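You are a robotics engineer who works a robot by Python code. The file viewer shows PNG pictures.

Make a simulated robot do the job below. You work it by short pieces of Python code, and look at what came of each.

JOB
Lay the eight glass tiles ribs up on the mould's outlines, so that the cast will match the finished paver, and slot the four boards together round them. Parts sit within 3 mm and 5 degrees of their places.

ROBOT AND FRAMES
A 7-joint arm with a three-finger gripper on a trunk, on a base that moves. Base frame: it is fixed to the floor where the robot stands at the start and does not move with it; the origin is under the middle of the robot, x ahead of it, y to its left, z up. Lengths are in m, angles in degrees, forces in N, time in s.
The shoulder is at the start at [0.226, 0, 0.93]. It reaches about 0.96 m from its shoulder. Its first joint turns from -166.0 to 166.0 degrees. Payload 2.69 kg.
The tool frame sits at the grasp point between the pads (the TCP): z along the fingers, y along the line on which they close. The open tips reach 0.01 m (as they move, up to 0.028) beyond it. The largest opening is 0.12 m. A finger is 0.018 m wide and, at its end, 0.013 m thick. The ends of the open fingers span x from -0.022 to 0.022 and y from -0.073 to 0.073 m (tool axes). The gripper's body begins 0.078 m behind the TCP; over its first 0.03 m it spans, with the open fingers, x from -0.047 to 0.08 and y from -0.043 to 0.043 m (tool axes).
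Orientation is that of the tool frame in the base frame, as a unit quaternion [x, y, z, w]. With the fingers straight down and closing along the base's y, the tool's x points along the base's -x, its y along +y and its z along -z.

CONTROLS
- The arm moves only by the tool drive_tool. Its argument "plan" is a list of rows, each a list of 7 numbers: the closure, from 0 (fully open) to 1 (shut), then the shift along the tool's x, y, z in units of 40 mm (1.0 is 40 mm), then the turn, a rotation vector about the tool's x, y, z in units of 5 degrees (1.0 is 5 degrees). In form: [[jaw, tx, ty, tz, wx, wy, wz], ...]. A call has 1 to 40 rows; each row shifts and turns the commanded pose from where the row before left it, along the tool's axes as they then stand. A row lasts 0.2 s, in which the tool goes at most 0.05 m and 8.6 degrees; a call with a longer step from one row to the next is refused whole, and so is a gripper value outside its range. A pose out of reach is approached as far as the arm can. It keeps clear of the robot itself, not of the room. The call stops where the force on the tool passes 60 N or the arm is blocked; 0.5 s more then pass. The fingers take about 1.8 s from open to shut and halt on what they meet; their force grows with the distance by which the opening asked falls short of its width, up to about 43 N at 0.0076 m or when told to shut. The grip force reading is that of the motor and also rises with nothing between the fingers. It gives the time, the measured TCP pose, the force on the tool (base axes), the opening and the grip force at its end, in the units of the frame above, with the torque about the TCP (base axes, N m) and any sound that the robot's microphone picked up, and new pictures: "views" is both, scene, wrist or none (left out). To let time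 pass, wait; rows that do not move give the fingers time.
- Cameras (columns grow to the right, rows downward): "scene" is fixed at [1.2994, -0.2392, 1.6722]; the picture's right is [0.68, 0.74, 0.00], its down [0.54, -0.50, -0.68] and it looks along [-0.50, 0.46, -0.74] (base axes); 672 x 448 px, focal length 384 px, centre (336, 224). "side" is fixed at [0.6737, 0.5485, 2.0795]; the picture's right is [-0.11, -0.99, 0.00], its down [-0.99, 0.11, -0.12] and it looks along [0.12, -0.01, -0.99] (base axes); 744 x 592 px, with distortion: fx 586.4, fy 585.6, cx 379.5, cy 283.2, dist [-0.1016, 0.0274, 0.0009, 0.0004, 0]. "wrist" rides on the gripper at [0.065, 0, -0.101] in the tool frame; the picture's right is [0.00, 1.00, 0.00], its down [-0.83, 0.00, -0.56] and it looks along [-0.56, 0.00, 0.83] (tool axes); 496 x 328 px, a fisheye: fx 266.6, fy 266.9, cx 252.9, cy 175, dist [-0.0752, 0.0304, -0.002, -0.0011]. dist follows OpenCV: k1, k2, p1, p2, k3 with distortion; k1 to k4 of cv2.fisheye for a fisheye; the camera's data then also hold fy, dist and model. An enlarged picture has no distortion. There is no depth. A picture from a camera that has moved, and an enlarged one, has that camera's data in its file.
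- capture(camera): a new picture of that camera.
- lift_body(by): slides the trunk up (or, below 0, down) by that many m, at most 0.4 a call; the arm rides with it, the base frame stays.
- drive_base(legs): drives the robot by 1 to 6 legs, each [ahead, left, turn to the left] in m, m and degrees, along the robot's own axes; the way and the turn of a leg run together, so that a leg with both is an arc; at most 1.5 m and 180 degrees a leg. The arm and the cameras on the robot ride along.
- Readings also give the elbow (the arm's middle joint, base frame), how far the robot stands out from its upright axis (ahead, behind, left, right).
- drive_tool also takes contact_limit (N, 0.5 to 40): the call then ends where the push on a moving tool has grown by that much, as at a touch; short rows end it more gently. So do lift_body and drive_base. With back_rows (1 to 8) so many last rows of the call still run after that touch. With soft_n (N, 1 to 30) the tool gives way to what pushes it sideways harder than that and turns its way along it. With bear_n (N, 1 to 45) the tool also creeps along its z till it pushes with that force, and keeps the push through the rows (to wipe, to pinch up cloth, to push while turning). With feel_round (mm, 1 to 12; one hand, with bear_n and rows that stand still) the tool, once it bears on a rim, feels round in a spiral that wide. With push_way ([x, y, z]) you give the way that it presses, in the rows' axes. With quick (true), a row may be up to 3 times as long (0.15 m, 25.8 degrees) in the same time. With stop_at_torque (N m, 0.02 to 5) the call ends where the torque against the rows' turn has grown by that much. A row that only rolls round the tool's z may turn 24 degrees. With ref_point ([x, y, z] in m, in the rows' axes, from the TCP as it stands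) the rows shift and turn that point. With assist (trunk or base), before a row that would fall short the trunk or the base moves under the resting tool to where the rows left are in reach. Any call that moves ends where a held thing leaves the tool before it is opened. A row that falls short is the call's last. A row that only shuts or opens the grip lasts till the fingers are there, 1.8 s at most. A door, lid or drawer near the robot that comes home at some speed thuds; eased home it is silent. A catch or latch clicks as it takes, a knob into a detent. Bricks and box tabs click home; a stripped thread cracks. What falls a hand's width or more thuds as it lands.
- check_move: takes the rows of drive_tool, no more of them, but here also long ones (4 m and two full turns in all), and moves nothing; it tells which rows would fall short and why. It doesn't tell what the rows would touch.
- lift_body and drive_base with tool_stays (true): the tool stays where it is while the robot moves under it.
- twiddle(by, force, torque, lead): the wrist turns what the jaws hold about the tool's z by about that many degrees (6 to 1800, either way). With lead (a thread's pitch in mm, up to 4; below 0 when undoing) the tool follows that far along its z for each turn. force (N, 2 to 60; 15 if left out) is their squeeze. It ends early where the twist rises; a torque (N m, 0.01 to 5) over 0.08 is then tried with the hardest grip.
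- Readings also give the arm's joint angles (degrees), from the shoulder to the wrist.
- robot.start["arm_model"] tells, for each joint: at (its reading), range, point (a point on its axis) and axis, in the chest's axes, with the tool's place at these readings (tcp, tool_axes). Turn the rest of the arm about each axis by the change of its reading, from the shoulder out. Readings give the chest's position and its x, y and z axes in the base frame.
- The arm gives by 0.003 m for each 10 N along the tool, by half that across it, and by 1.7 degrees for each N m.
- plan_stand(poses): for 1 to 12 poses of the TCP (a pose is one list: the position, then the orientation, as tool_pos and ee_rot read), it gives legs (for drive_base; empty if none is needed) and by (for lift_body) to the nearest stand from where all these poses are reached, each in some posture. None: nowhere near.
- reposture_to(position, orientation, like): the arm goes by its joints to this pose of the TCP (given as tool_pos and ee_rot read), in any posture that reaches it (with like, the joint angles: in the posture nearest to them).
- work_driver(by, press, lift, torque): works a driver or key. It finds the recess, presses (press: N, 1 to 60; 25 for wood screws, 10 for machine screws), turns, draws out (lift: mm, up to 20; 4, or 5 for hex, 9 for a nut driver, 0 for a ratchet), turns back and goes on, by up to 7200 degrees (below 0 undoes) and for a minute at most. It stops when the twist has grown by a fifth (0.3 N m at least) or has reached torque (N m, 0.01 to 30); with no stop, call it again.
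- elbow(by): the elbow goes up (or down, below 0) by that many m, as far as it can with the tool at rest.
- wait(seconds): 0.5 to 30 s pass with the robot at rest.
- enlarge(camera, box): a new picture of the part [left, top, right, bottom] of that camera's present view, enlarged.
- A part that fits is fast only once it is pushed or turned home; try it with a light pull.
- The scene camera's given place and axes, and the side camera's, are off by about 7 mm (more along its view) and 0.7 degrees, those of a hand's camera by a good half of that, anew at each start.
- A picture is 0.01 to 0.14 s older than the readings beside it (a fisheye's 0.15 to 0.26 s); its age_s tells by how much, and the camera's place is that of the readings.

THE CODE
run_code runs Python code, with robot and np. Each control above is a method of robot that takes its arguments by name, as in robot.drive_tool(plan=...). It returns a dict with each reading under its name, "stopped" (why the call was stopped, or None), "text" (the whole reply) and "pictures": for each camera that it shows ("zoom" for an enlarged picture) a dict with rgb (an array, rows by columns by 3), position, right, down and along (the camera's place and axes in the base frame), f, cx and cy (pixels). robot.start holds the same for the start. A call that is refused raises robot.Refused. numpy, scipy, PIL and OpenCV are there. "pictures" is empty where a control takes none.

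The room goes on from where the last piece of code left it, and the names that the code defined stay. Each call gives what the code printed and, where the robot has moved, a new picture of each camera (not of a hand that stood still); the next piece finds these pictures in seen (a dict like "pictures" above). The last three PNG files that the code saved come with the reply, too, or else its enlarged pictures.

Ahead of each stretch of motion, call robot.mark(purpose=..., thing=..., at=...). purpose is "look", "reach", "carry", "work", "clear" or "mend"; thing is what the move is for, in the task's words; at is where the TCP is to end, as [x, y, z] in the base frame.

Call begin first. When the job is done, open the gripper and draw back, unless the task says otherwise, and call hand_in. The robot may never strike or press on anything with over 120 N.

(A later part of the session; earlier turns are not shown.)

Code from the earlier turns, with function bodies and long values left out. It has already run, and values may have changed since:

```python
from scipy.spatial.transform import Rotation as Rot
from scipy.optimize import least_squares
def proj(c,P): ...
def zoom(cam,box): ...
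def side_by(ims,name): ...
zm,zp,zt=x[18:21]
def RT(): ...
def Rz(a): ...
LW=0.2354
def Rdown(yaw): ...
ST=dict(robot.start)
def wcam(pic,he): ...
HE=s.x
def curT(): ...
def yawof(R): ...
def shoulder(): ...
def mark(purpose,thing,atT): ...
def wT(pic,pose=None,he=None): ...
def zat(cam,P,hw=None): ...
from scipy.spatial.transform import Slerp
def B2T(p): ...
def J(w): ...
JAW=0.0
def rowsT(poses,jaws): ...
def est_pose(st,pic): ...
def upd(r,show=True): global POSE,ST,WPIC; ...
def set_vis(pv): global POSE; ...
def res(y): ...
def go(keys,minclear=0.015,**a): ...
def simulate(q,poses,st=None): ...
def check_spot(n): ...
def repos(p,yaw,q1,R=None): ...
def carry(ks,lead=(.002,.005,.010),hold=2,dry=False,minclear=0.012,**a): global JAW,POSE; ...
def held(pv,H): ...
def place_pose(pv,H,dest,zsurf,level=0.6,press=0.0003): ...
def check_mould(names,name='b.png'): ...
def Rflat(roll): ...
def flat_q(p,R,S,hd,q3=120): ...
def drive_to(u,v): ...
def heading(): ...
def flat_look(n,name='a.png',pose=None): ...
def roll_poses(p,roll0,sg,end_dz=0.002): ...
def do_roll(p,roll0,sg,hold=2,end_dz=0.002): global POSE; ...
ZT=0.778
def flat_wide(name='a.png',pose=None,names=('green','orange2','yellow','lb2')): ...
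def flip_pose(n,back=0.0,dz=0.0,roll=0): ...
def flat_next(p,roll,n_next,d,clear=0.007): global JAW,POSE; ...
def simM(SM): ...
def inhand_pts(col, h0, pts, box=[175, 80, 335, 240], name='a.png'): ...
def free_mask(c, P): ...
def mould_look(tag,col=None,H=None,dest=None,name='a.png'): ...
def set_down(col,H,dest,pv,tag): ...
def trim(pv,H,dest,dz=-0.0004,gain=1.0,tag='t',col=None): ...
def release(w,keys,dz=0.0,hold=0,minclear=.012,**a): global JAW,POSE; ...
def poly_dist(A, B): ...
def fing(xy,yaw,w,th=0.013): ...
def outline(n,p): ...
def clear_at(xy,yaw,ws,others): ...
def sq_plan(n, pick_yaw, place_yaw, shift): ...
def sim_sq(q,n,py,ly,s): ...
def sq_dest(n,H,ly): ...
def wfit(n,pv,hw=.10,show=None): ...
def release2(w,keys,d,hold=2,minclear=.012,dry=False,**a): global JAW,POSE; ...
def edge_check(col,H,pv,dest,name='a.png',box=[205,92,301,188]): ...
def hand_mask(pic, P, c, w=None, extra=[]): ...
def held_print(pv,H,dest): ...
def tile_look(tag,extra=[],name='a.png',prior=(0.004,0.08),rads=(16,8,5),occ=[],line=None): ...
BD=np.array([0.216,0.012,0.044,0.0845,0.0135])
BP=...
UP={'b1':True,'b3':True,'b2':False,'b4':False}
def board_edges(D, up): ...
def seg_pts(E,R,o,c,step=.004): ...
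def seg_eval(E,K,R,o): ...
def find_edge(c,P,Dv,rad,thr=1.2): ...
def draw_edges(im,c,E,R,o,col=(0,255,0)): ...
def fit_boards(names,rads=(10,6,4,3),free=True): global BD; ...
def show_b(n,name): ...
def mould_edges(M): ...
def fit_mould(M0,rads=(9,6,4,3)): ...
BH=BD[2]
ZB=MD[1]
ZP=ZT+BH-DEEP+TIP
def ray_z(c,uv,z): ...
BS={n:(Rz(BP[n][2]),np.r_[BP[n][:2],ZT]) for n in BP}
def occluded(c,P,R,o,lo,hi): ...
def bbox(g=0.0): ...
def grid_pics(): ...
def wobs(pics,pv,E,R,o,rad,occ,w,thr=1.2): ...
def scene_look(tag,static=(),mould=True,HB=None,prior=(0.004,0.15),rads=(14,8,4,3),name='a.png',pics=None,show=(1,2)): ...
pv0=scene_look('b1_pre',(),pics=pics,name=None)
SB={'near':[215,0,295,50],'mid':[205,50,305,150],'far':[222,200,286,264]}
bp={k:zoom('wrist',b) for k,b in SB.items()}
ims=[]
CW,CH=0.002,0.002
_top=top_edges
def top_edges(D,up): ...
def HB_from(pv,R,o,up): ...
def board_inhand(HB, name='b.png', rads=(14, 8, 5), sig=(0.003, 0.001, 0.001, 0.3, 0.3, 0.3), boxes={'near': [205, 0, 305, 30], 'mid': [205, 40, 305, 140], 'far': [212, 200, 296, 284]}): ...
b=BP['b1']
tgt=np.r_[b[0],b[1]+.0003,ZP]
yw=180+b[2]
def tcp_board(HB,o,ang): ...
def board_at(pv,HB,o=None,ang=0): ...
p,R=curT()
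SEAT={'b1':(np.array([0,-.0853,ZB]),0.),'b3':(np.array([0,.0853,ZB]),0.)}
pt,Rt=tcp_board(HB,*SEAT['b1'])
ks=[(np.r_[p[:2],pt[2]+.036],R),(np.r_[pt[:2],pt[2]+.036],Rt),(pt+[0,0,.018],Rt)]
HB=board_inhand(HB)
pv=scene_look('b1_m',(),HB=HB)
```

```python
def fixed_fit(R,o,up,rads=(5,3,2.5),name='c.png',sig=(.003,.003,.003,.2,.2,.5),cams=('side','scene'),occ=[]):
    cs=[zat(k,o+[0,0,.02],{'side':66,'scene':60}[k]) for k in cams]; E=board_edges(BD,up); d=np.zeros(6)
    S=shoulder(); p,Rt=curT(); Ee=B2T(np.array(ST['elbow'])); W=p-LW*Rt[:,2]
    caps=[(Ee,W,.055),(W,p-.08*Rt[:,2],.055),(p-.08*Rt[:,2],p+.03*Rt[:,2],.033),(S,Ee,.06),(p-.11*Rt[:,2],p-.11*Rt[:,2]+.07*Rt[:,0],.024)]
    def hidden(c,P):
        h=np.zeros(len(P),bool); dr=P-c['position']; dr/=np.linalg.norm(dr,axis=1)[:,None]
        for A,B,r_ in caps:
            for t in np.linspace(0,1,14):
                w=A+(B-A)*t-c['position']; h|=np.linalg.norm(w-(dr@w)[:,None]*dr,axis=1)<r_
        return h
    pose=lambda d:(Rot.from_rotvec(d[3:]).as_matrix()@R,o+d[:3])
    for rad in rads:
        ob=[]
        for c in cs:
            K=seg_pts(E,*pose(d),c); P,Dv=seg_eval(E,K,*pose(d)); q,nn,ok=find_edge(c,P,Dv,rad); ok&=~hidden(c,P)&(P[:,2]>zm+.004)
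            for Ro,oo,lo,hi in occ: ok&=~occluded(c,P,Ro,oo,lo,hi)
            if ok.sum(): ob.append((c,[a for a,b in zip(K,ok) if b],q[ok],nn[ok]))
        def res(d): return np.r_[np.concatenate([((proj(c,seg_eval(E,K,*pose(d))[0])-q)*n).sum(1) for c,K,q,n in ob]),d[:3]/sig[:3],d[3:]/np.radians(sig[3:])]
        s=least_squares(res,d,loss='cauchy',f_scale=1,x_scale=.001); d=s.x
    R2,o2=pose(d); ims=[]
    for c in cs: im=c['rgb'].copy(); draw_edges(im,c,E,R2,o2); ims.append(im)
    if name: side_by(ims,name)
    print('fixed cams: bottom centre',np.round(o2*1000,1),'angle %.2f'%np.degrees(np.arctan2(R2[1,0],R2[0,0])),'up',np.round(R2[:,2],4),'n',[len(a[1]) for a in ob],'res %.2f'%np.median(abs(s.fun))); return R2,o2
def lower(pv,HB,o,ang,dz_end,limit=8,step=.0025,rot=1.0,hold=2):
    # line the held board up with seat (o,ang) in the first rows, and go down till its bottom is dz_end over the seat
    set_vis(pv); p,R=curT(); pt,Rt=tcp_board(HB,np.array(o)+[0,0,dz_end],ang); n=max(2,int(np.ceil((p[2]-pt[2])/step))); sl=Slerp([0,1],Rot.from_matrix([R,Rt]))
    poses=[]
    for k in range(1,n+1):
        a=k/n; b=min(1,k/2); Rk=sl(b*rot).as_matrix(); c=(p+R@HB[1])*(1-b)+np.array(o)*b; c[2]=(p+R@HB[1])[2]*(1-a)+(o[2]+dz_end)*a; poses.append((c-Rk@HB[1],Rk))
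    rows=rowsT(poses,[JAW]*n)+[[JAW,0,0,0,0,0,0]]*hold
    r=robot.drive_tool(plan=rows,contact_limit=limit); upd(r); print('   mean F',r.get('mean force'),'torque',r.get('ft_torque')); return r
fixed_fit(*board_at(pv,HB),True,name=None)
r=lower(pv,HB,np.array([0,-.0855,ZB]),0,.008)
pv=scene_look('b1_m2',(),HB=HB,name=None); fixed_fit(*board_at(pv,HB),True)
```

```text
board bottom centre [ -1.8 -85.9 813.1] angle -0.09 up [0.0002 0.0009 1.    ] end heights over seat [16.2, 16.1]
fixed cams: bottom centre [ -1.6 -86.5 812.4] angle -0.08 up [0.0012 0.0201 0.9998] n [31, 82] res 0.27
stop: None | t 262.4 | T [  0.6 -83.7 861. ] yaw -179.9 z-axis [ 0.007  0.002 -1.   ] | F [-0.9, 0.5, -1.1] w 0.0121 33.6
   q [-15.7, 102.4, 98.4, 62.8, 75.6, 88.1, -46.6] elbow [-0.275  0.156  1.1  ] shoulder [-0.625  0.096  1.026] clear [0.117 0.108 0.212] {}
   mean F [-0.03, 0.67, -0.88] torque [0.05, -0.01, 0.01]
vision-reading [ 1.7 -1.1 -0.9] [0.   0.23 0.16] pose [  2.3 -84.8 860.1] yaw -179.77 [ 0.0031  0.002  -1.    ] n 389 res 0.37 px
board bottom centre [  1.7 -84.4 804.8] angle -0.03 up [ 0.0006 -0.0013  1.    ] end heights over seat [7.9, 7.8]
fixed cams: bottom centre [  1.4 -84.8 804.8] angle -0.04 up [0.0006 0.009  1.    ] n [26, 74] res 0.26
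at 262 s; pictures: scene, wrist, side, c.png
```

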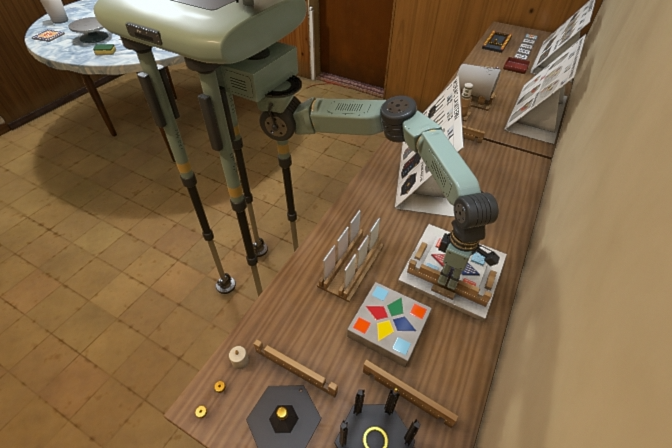

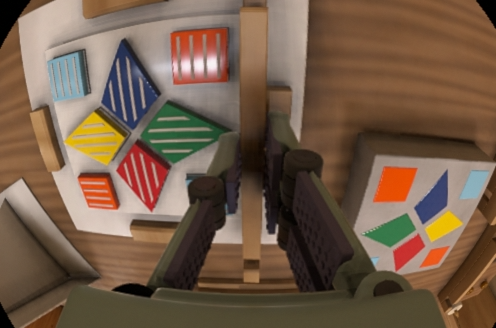

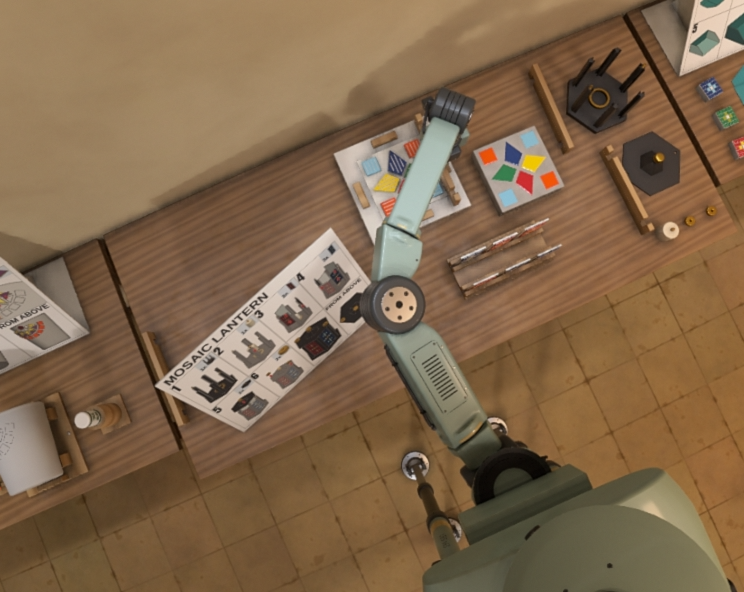

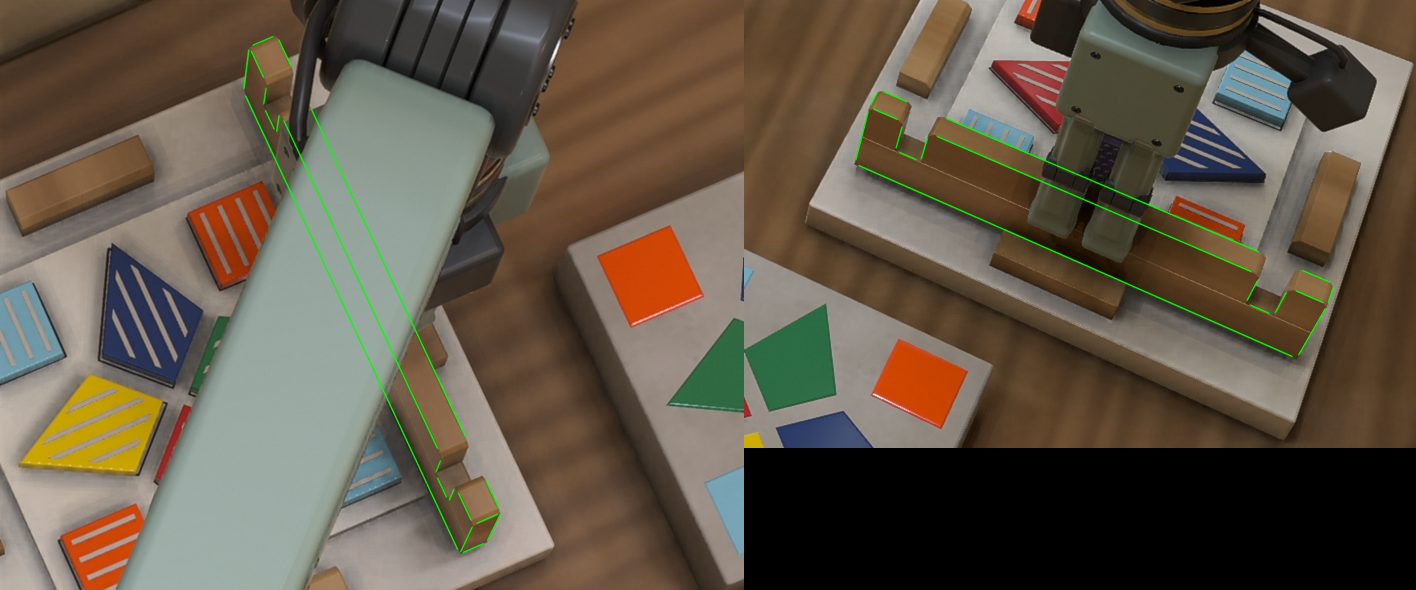

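```python
r=lower(pv,HB,np.array([0.0009,-.0847,ZB]),-0.03,-.0008,limit=6,step=.0015,rot=.5)
pv=scene_look('b1_m3',(),HB=HB,name=None); fixed_fit(*board_at(pv,HB),True)
```

```text
stop: None | t 264.2 | T [  0.9 -84.  853.1] yaw -179.9 z-axis [ 0.007  0.004 -1.   ] | F [-1.3, 2.5, 2.5] w 0.0121 33.3
   q [-15.5, 101.8, 98.8, 62.8, 75.9, 87.6, -46.7] elbow [-0.274  0.154  1.095] shoulder [-0.625  0.097  1.026] clear [0.114 0.105 0.213] {}
   mean F [-1.58, 2.17, 2.81] torque [0.15, 0.09, 0.01]
vision-reading [ 0.6 -1.2  0.3] [0.04 0.21 0.16] pose [  1.6 -85.2 853.4] yaw -179.76 [ 0.0029  0.0043 -1.    ] n 385 res 0.32 px
board bottom centre [  0.9 -84.7 798.1] angle -0.02 up [ 0.0009 -0.0036  1.    ] end heights over seat [1.2, 1.0]
fixed cams: bottom centre [  0.9 -85.  797.7] angle -0.06 up [-0.0007 -0.0003  1.    ] n [25, 71] res 0.27
at 264 s; pictures: scene, wrist, side, c.png
```

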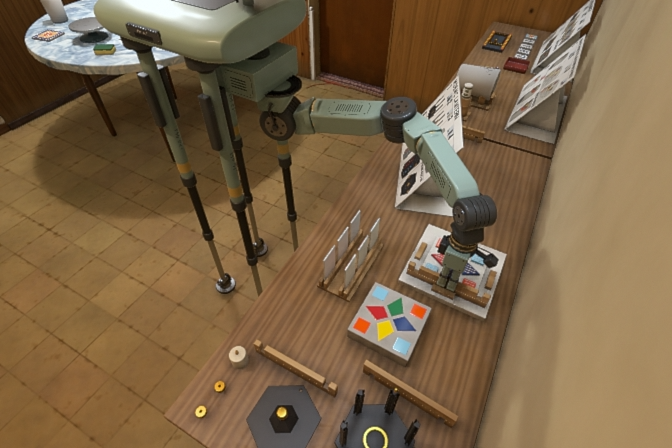

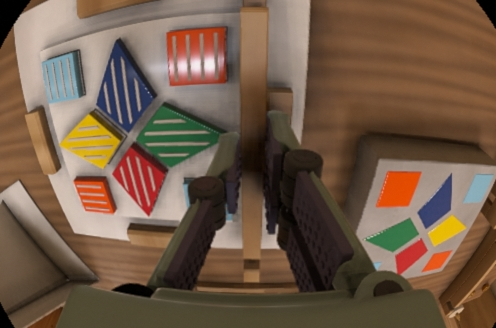

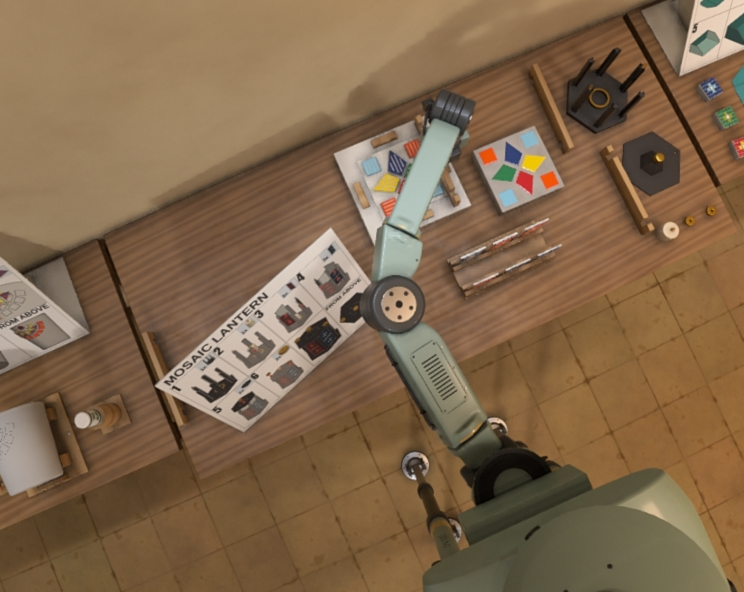

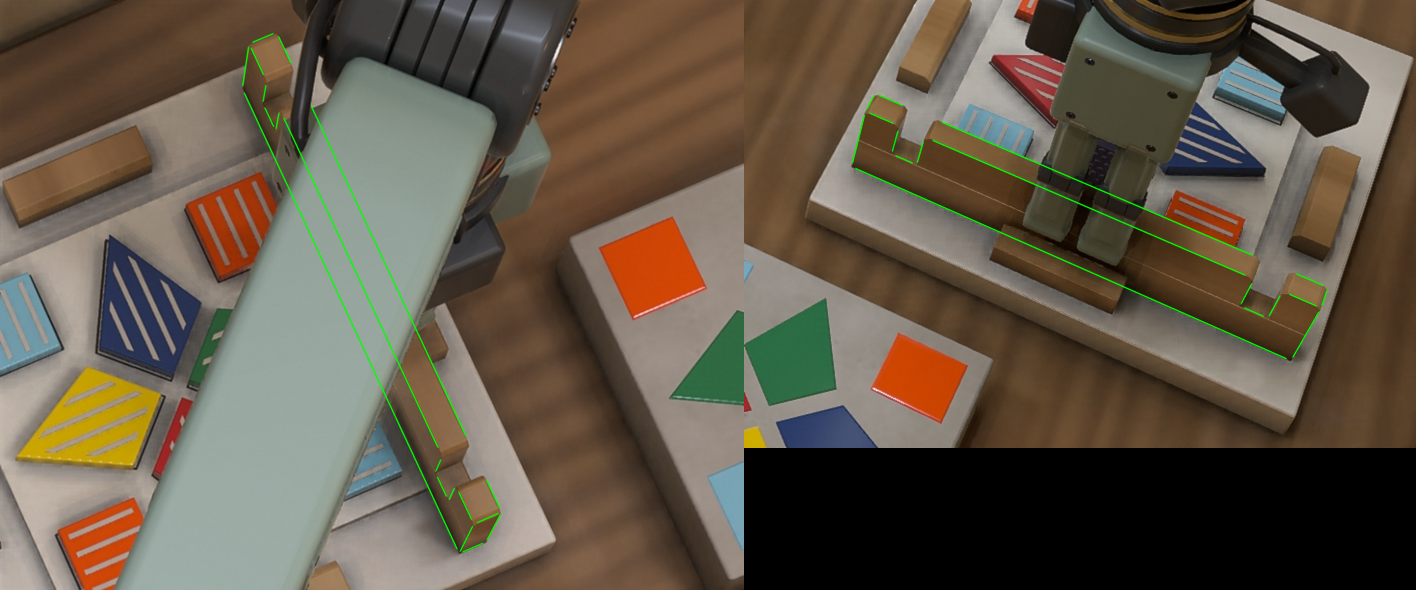

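```python
set_vis(pv); p,R=curT()
b=BP['b3']; tgt=np.r_[b[0],b[1],ZP+.034]; yw=180+b[2]
keys=[(p+[0,0,.03],R,J(.022)),(p+[-.008,-.015,.062],R,J(.024)),(np.r_[tgt[0]+.01,tgt[1]+.017,.905],yw,J(.028)),(tgt+[0,0,.012],yw),(tgt,yw)]
mark('reach','board',tgt)
r=release2(.022,keys,[-.0005,0.0002,-0.0006],v=.04,blend=.03,hold=3)
BS['b1']=fixed_fit(Rz(0),np.array([0.0005,-.0847,ZB]),True,name='c.png',sig=(.003,.003,.003,.02,.02,.5))
```

```text
21 rows; card [117. 109. 214.] end q [ 30. 102. 101.  48.  74.  90. -78.] margins [134.  17.  46.  46.  89.  23.  94.]
stop: None | t 268.7 | T [-229.6 -462.4  866.7] yaw -179.4 z-axis [ 0.004 -0.001 -1.   ] | F [-0.5, 1.1, 0.1] w 0.0279 0.1
   q [30.0, 101.8, 100.7, 48.8, 74.4, 89.8, -78.8] elbow [-0.338 -0.116  1.094] shoulder [-0.625  0.096  1.026] clear [0.311 0.321 0.545] {}
   err [-1.7 -1.1  0.1]
fixed cams: bottom centre [  0.9 -84.9 797.9] angle -0.05 up [-0.  0.  1.] n [91, 84] res 0.26
at 269 s; pictures: scene, wrist, side, c.png
```

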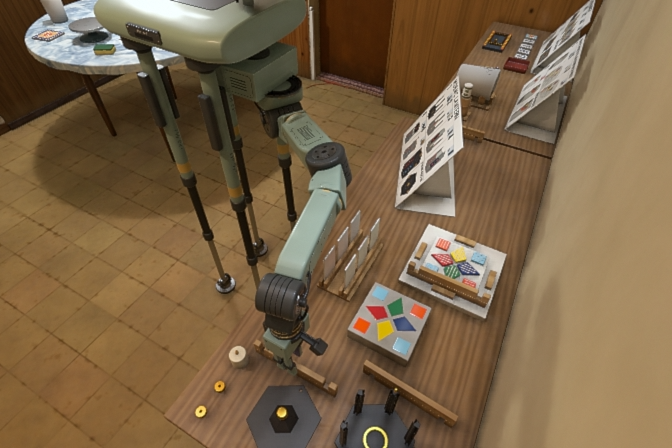

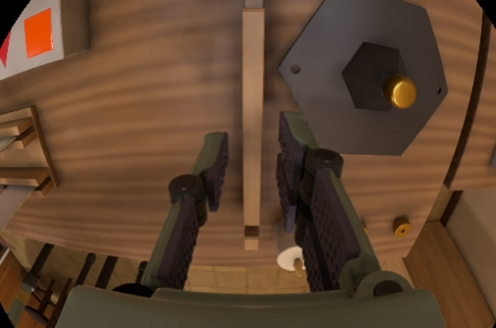

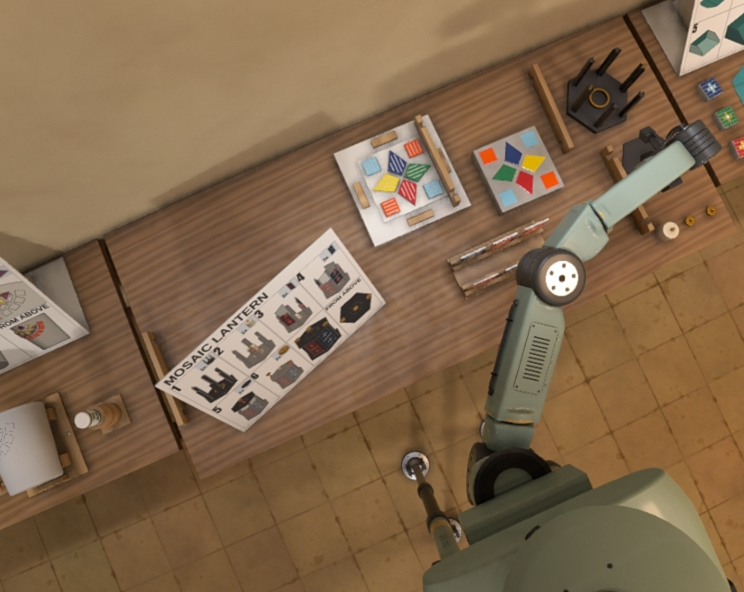

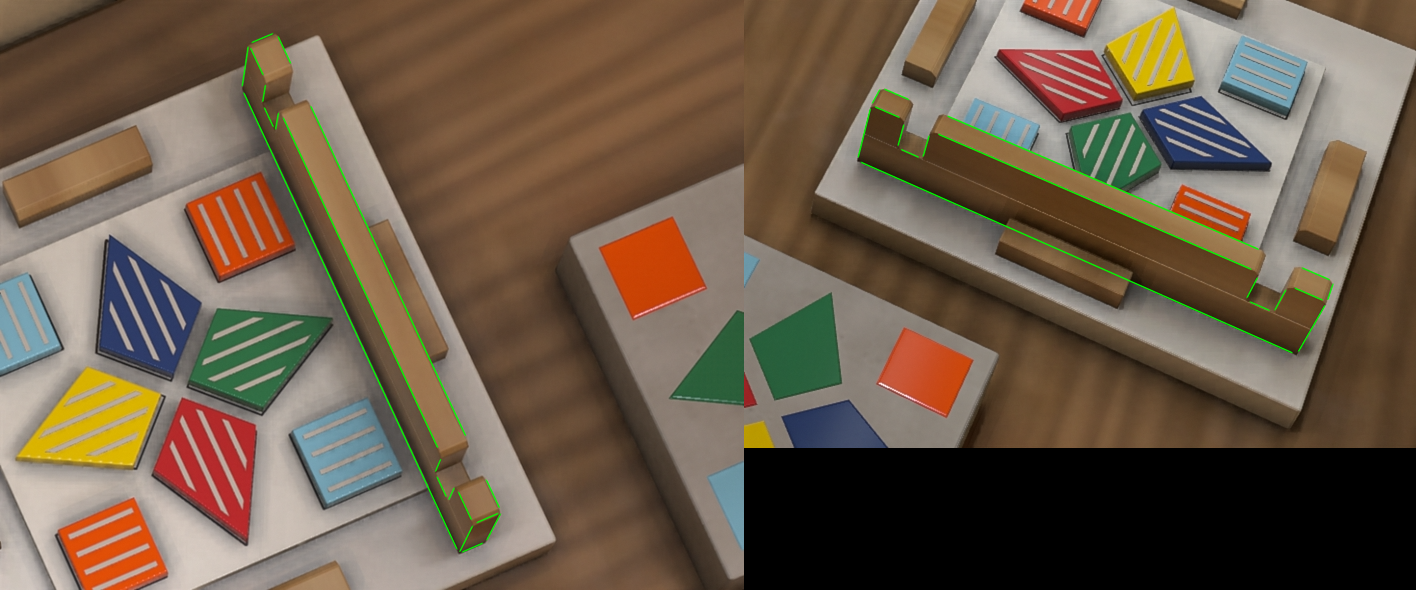

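```python
ZB=0.7979
def pre_look(n,name='b.png',boxes={'near':[205,0,305,30],'mid':[205,40,305,140],'far':[212,190,296,274]}):
    pC=est_pose(ST,WPIC); pose=(B2T(pC[0]),RT().T@pC[1]); HB=HB_from(pose,*BS[n],UP[n])
    HB=board_inhand(HB,name=name,rads=(24,12,6),sig=(.003,.003,.002,.1,.1,.4),boxes=boxes)
    R=BS[n][0]@HB[0].T; pv=(BS[n][1]-R@HB[1],R); print('vision-reading',np.round((pv[0]-pose[0])*1000,1),'pose',np.round(pv[0]*1000,1),'yaw %.2f'%yawof(R),np.round(R[:,2],4)); return pv
pv=pre_look('b3')
```

```text
in hand: change [-0.59  0.49 -0.85] [-0.    0.01  0.18] top centre [ 0.97 -0.59 42.61] x axis [1.     0.005  0.0036] z axis [ 0.0036  0.0007 -1.    ] n 90 res 0.51
vision-reading [ 0.6  0.5 -0.8] pose [-229.  -461.9  865.8] yaw -179.26 [ 0.0036 -0.0007 -1.    ]
at 269 s; pictures: b.png
```

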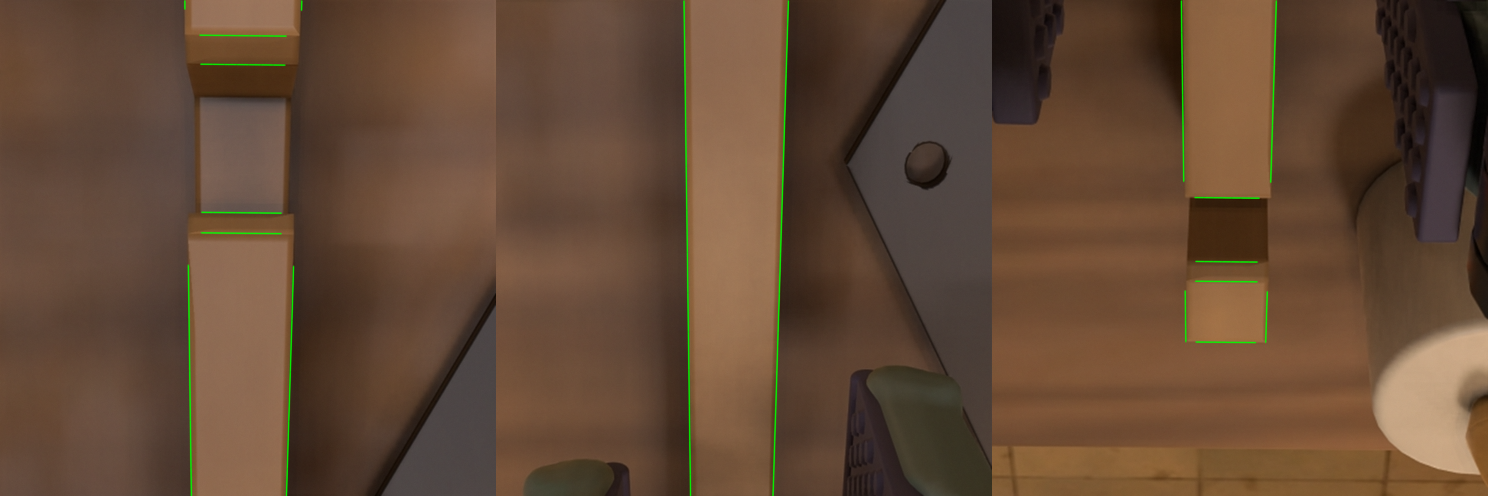

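```python
set_vis(pv); p,R=curT(); tgt=np.r_[p[:2],ZP+.0005]
mark('reach','board',tgt)
r=go([(tgt,R)],v=.008,ramp=1.5,blend=.005,hold=1,then_jaw=J(.005),minclear=.005)
HB=HB_from((tgt,R),*BS['b3'],True); B0=BS['b3']; BS['b3']=None
HB=board_inhand(HB,rads=(20,10,5),sig=(.003,.001,.002,.2,.2,.3))
pv=(B0[1]-B0[0]@HB[0].T@HB[1],B0[0]@HB[0].T); print(pv[0],pv[1][:,2])
```

```text
stop: None | t 271.3 | T [-229.7 -460.2  832.2] yaw -179.5 z-axis [ 0.004 -0.    -1.   ] | F [0.6, -0.8, 0.5] w 0.0121 30.4
   q [29.2, 99.5, 101.7, 50.7, 75.5, 87.1, -79.7] elbow [-0.334 -0.11   1.079] shoulder [-0.625  0.096  1.026] clear [0.297 0.307 0.537] {}
   9 rows, err [-0.7  1.7 -0.9] [ 0.02 -0.02 -0.2 ] mean F [-0.2, 0.0, -0.07]
in hand: change [-0.08  0.16  0.21] [ 0.   -0.05  0.07] top centre [ 1.   -0.4  10.11] x axis [1.     0.0062 0.0045] z axis [ 0.0045  0.0008 -1.    ] n 78 res 0.32
[-0.2289 -0.4618  0.8333] [ 0.0045 -0.0007 -1.    ]
at 271 s; pictures: scene, wrist, side, b.png
```

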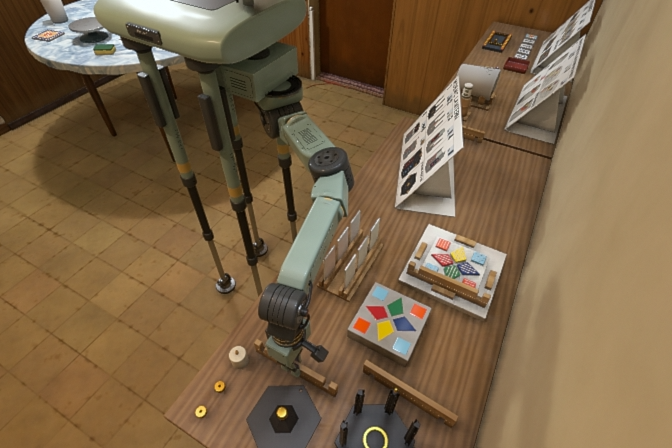

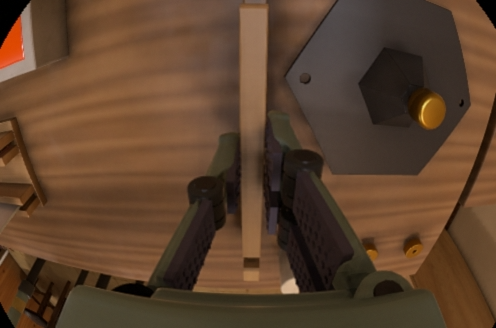

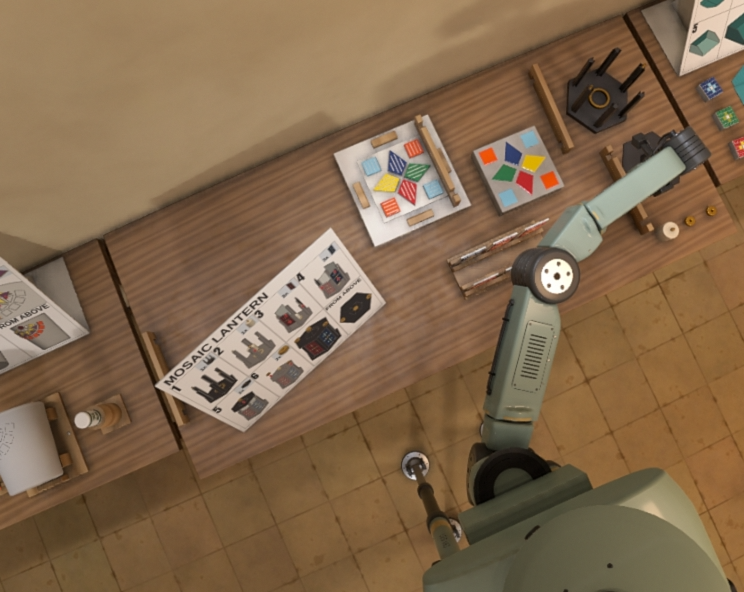

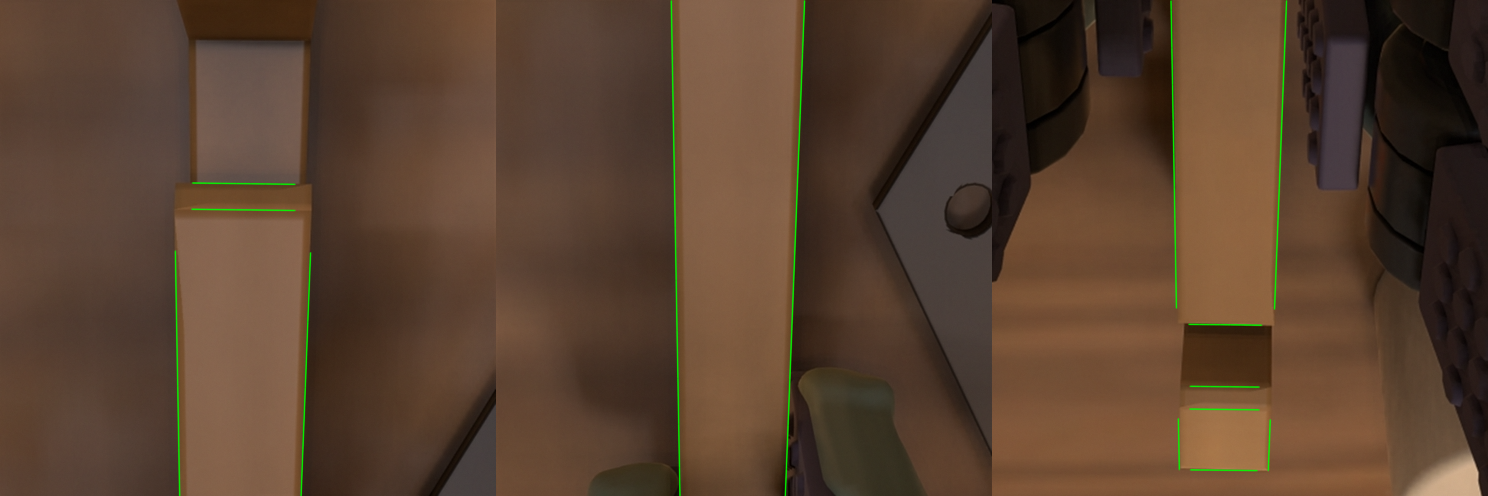

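```python
set_vis(pv); p,R=curT()
SEAT['b3']=(np.array([0.0003,.0853,ZB]),0.)
pt,Rt=tcp_board(HB,*SEAT['b3']); print(pt)
mark('carry','board',pt)
ks=[(np.r_[p[:2]+[.003,.006],.905],R),(np.array([-.06,-.29,.93]),Rt),(np.array([-.008,-0.04,.93]),Rt),(np.r_[pt[:2],.915],Rt),(pt+[0,0,.022],Rt)]
r=carry(ks,lead=(.002,.006,.012),v=.035,blend=.05,ramp=2.5)
if r:
    HB=board_inhand(HB); pv=scene_look('b3_m',(),HB=HB); fixed_fit(*board_at(pv,HB),True,name='c.png',sig=(.003,.003,.003,.03,.1,.5))
```

```text
[-0.0007  0.0849  0.8532]
28 rows; card [125.  40.  63.] end q [-35. 104.  96.  71.  75.  88. -36.] margins [129.  16.  45.  45.  89.  20.  92.]
stop: None | t 277.0 | T [  1.3  86.3 873.1] yaw 180.0 z-axis [-0.     0.001 -1.   ] | F [1.0, -0.1, -1.2] w 0.0121 30.4
   q [-34.7, 103.6, 96.3, 70.0, 75.1, 88.9, -34.9] elbow [-0.315  0.263  1.106] shoulder [-0.625  0.096  1.026] clear [0.123 0.038 0.065] {}
   err [ 2.1  1.4 -2.1] [ 0.13  0.27 -0.35]
in hand: change [0.21 0.12 0.05] [-0.02 -0.03 -0.12] top centre [ 1.22 -0.28 10.16] x axis [1.     0.0041 0.005 ] z axis [ 0.005   0.0005 -1.    ] n 78 res 0.26
vision-reading [ 1.1 -0.9  0.2] [-0.1   0.2   0.08] pose [  2.5  85.4 873.4] yaw -179.92 [-0.0037 -0.0003 -1.    ] n 225 res 0.35 px
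board bottom centre [  3.3  85.7 818. ] angle -0.15 up [ 0.0087 -0.0002  1.    ] end heights over seat [21.0, 19.2]
fixed cams: bottom centre [  3.   85.8 817.7] angle -0.04 up [ 0.0072 -0.0001  1.    ] n [14, 85] res 0.39
at 277 s; pictures: scene, wrist, side, b.png, a.png, c.png
```

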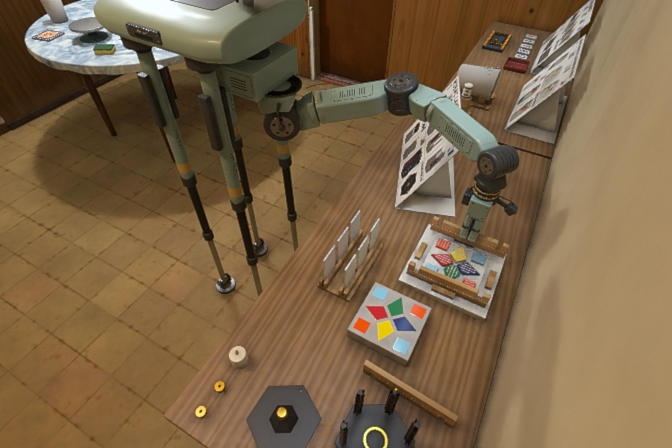

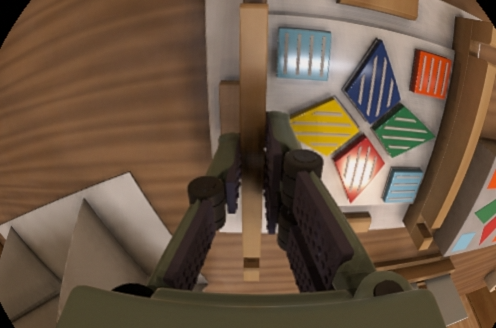

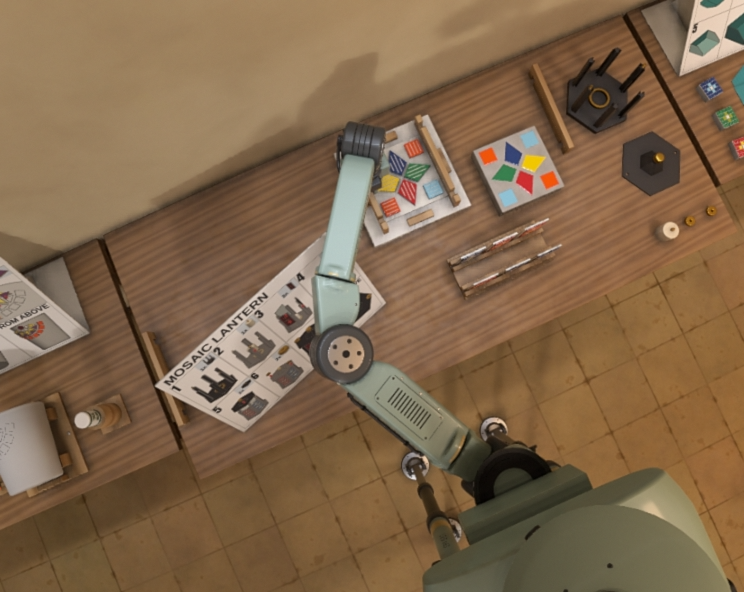

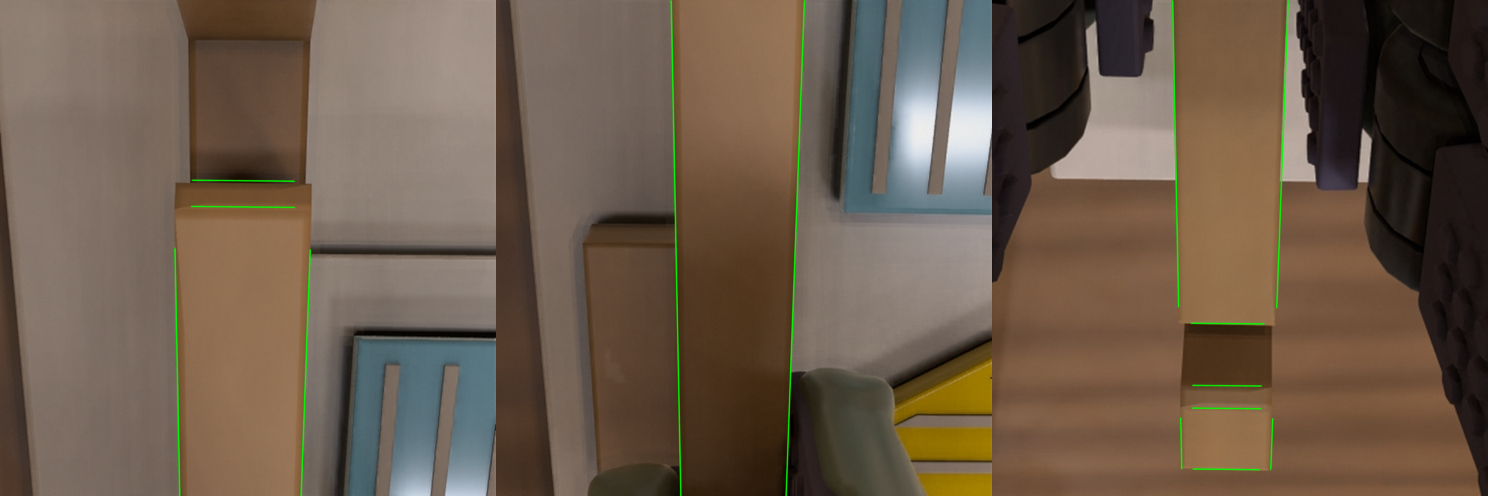

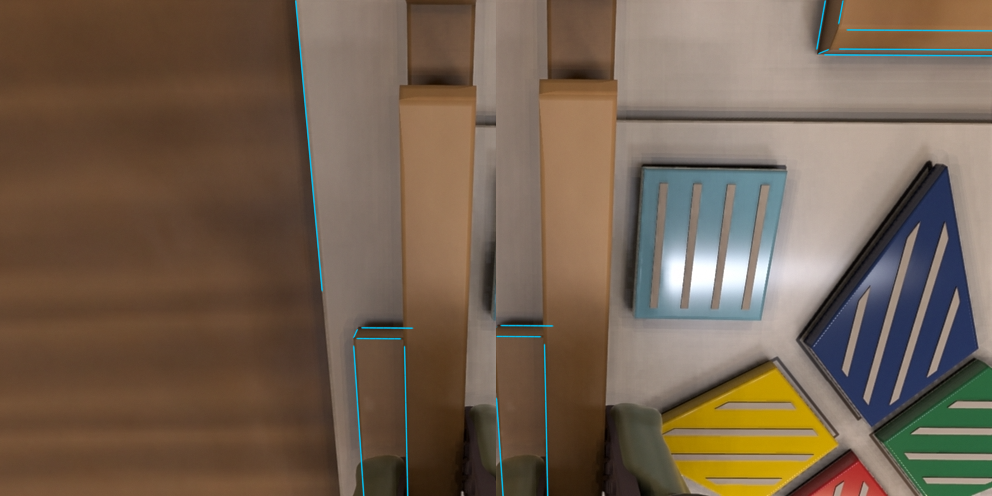

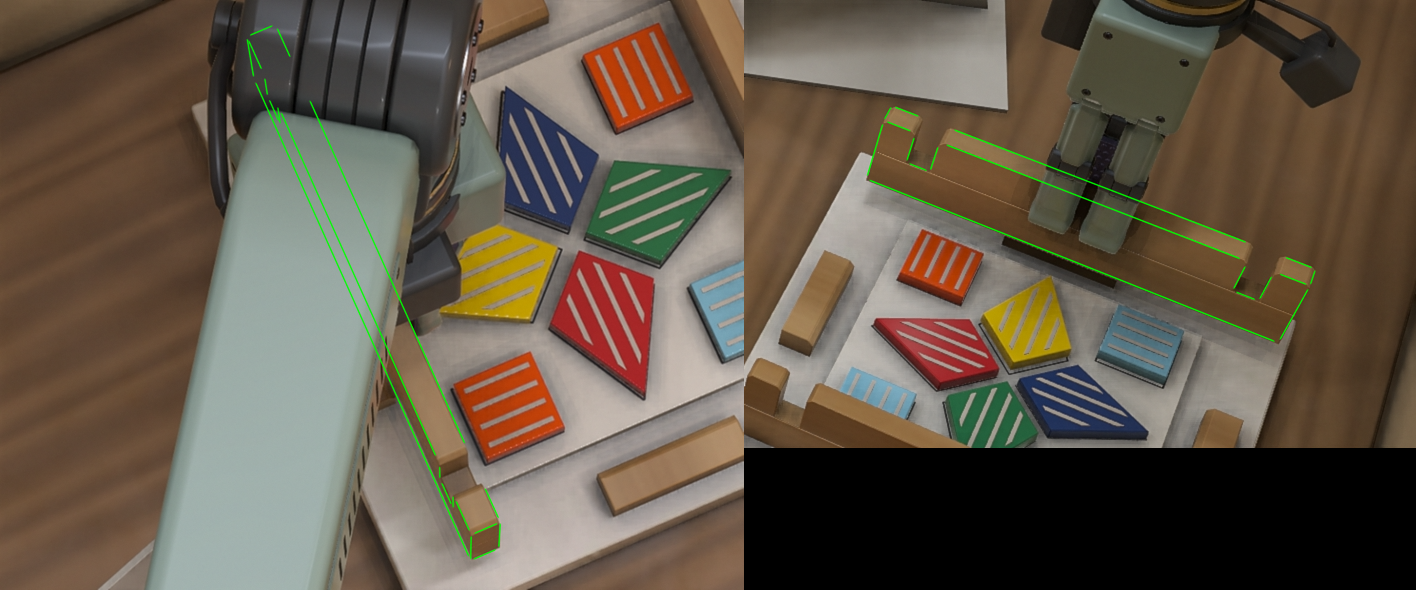

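```python
r=lower(pv,HB,np.array([0.001,.0853,ZB]),0,.0075,rot=.7)
pv=scene_look('b3_m2',(),HB=HB,name=None); fixed_fit(*board_at(pv,HB),True,sig=(.003,.003,.003,.03,.1,.5),name=None)
```

```text
stop: None | t 278.8 | T [ -0.1  84.3 860.9] yaw 180.0 z-axis [ 0.004 -0.004 -1.   ] | F [0.5, -0.1, -0.5] w 0.0121 29.8
   q [-35.2, 102.8, 96.7, 71.3, 75.7, 87.5, -35.6] elbow [-0.316  0.266  1.099] shoulder [-0.625  0.096  1.026] clear [0.12  0.029 0.067] {}
   mean F [-0.09, 0.36, -0.91] torque [-0.01, -0.03, 0.01]
vision-reading [ 1.  -1.8  1.1] [-0.08  0.19  0.1 ] pose [  0.9  82.5 862. ] yaw -179.90 [ 0.001  -0.0056 -1.    ] n 228 res 0.35 px
board bottom centre [  2.   82.5 806.6] angle -0.13 up [0.004  0.0051 1.    ] end heights over seat [9.1, 8.3]
fixed cams: bottom centre [  1.7  82.6 805.7] angle -0.03 up [0.0027 0.0051 1.    ] n [14, 74] res 0.33
at 279 s; pictures: scene, wrist, side, 774_zoom.png, 775_zoom.png, 776_zoom.png
```

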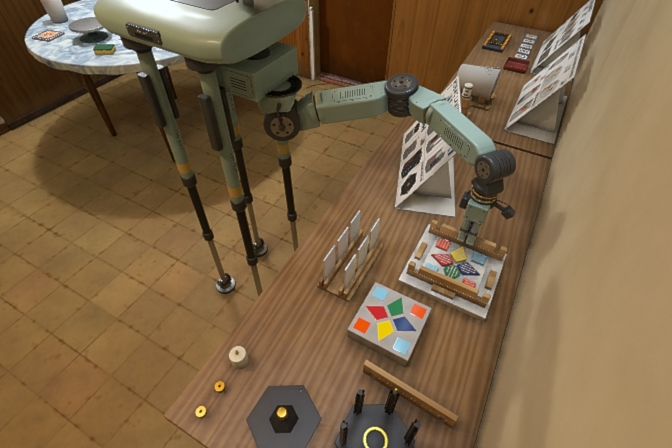

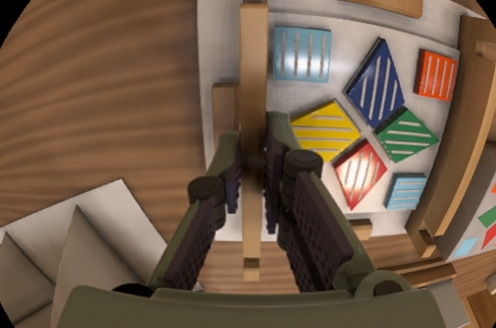

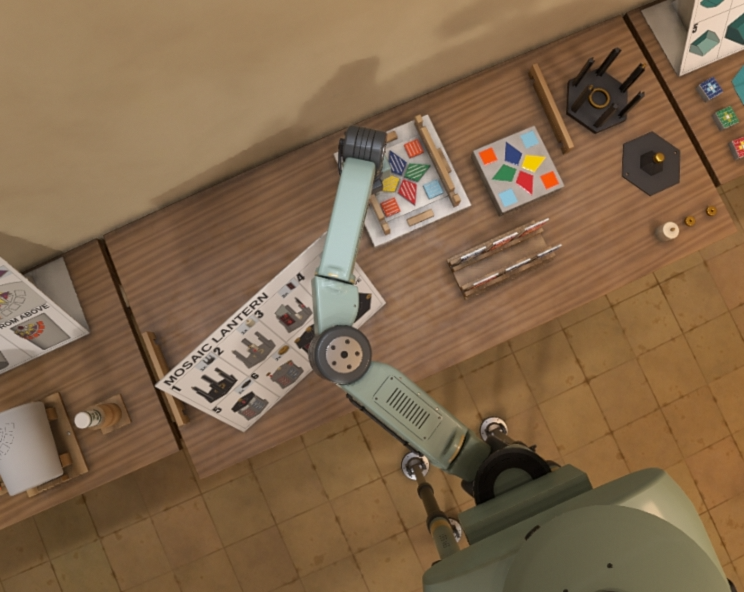

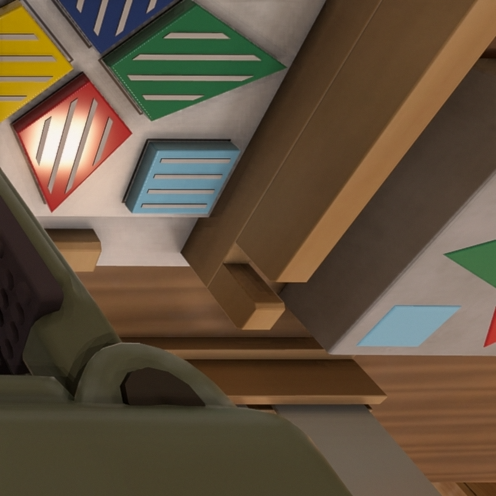

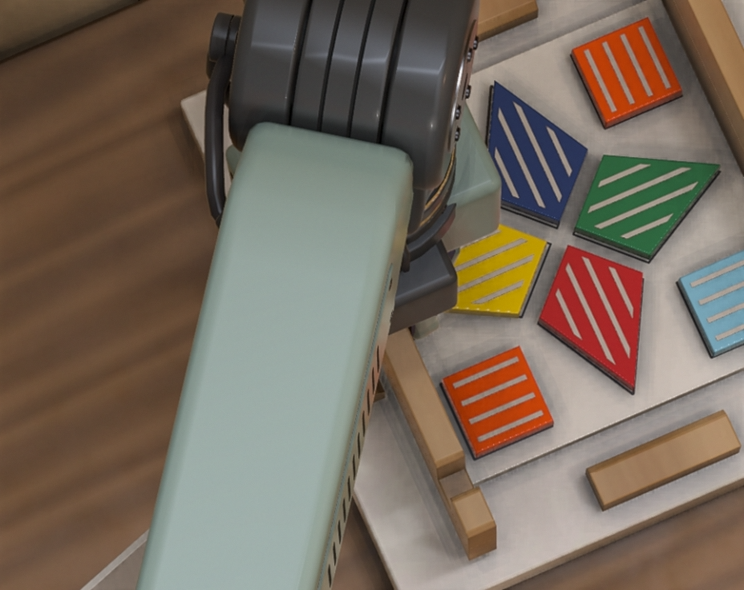

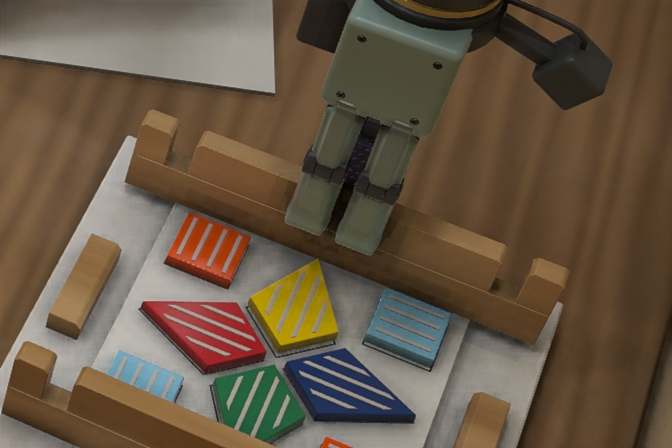

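```python
def seat(pv,HB,o,ang,dz_end,limit=7,step=.0015,rot=.6,hold=2,nl=2):
    set_vis(pv); p,R=curT(); pt,Rt=tcp_board(HB,o,ang); c0=p+R@HB[1]; sl=Slerp([0,1],Rot.from_matrix([R,Rt])); poses=[]
    for k in range(1,nl+1):
        b=k/nl; Rk=sl(b*rot).as_matrix(); c=c0*(1-b)+np.r_[o[:2],c0[2]]*b; poses.append((c-Rk@HB[1],Rk))
    n=int(np.ceil((c0[2]-o[2]-dz_end)/step))
    for k in range(1,n+1): c=np.r_[o[:2],c0[2]+(o[2]+dz_end-c0[2])*k/n]; poses.append((c-Rk@HB[1],Rk))
    rows=rowsT(poses,[JAW]*len(poses))+[[JAW,0,0,0,0,0,0]]*hold
    r=robot.drive_tool(plan=rows,contact_limit=limit); upd(r); F=r.get('mean force') or r['contact_force']; print('   F (u,v,z)',np.round(RT().T@np.array(F),1),'torque',np.round(RT().T@np.array(r.get('ft_torque')),2)); return r
r=seat(pv,HB,np.array([0.0009,.0850,ZB]),0,-.0002,limit=9)
pv=scene_look('b3_m3',(),HB=HB,name=None); fixed_fit(*board_at(pv,HB),True,sig=(.003,.003,.003,.03,.1,.5))
```

```text
stop: None | t 281.0 | T [  0.8  86.  853.3] yaw -180.0 z-axis [ 0.008 -0.    -1.   ] | F [1.2, 0.8, 1.0] w 0.0121 30.2
   q [-35.3, 102.3, 97.2, 71.6, 76.3, 86.8, -35.7] elbow [-0.313  0.271  1.1  ] shoulder [-0.625  0.096  1.026] clear [0.116 0.024 0.068] {}
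   F (u,v,z) [0.8 0.5 1. ] torque [0.01 0.13 0.02]
vision-reading [ 1.1 -1.2 -0. ] [-0.11  0.21  0.12] pose [  1.8  84.8 853.3] yaw -179.88 [ 0.004  -0.0023 -1.    ] n 203 res 0.30 px
board bottom centre [  3.   85.  797.9] angle -0.11 up [0.001  0.0018 1.    ] end heights over seat [0.1, -0.1]
fixed cams: bottom centre [  2.7  84.8 798.1] angle 0.08 up [0.0006 0.0018 1.    ] n [17, 70] res 0.34
at 281 s; pictures: scene, wrist, side, c.png
```

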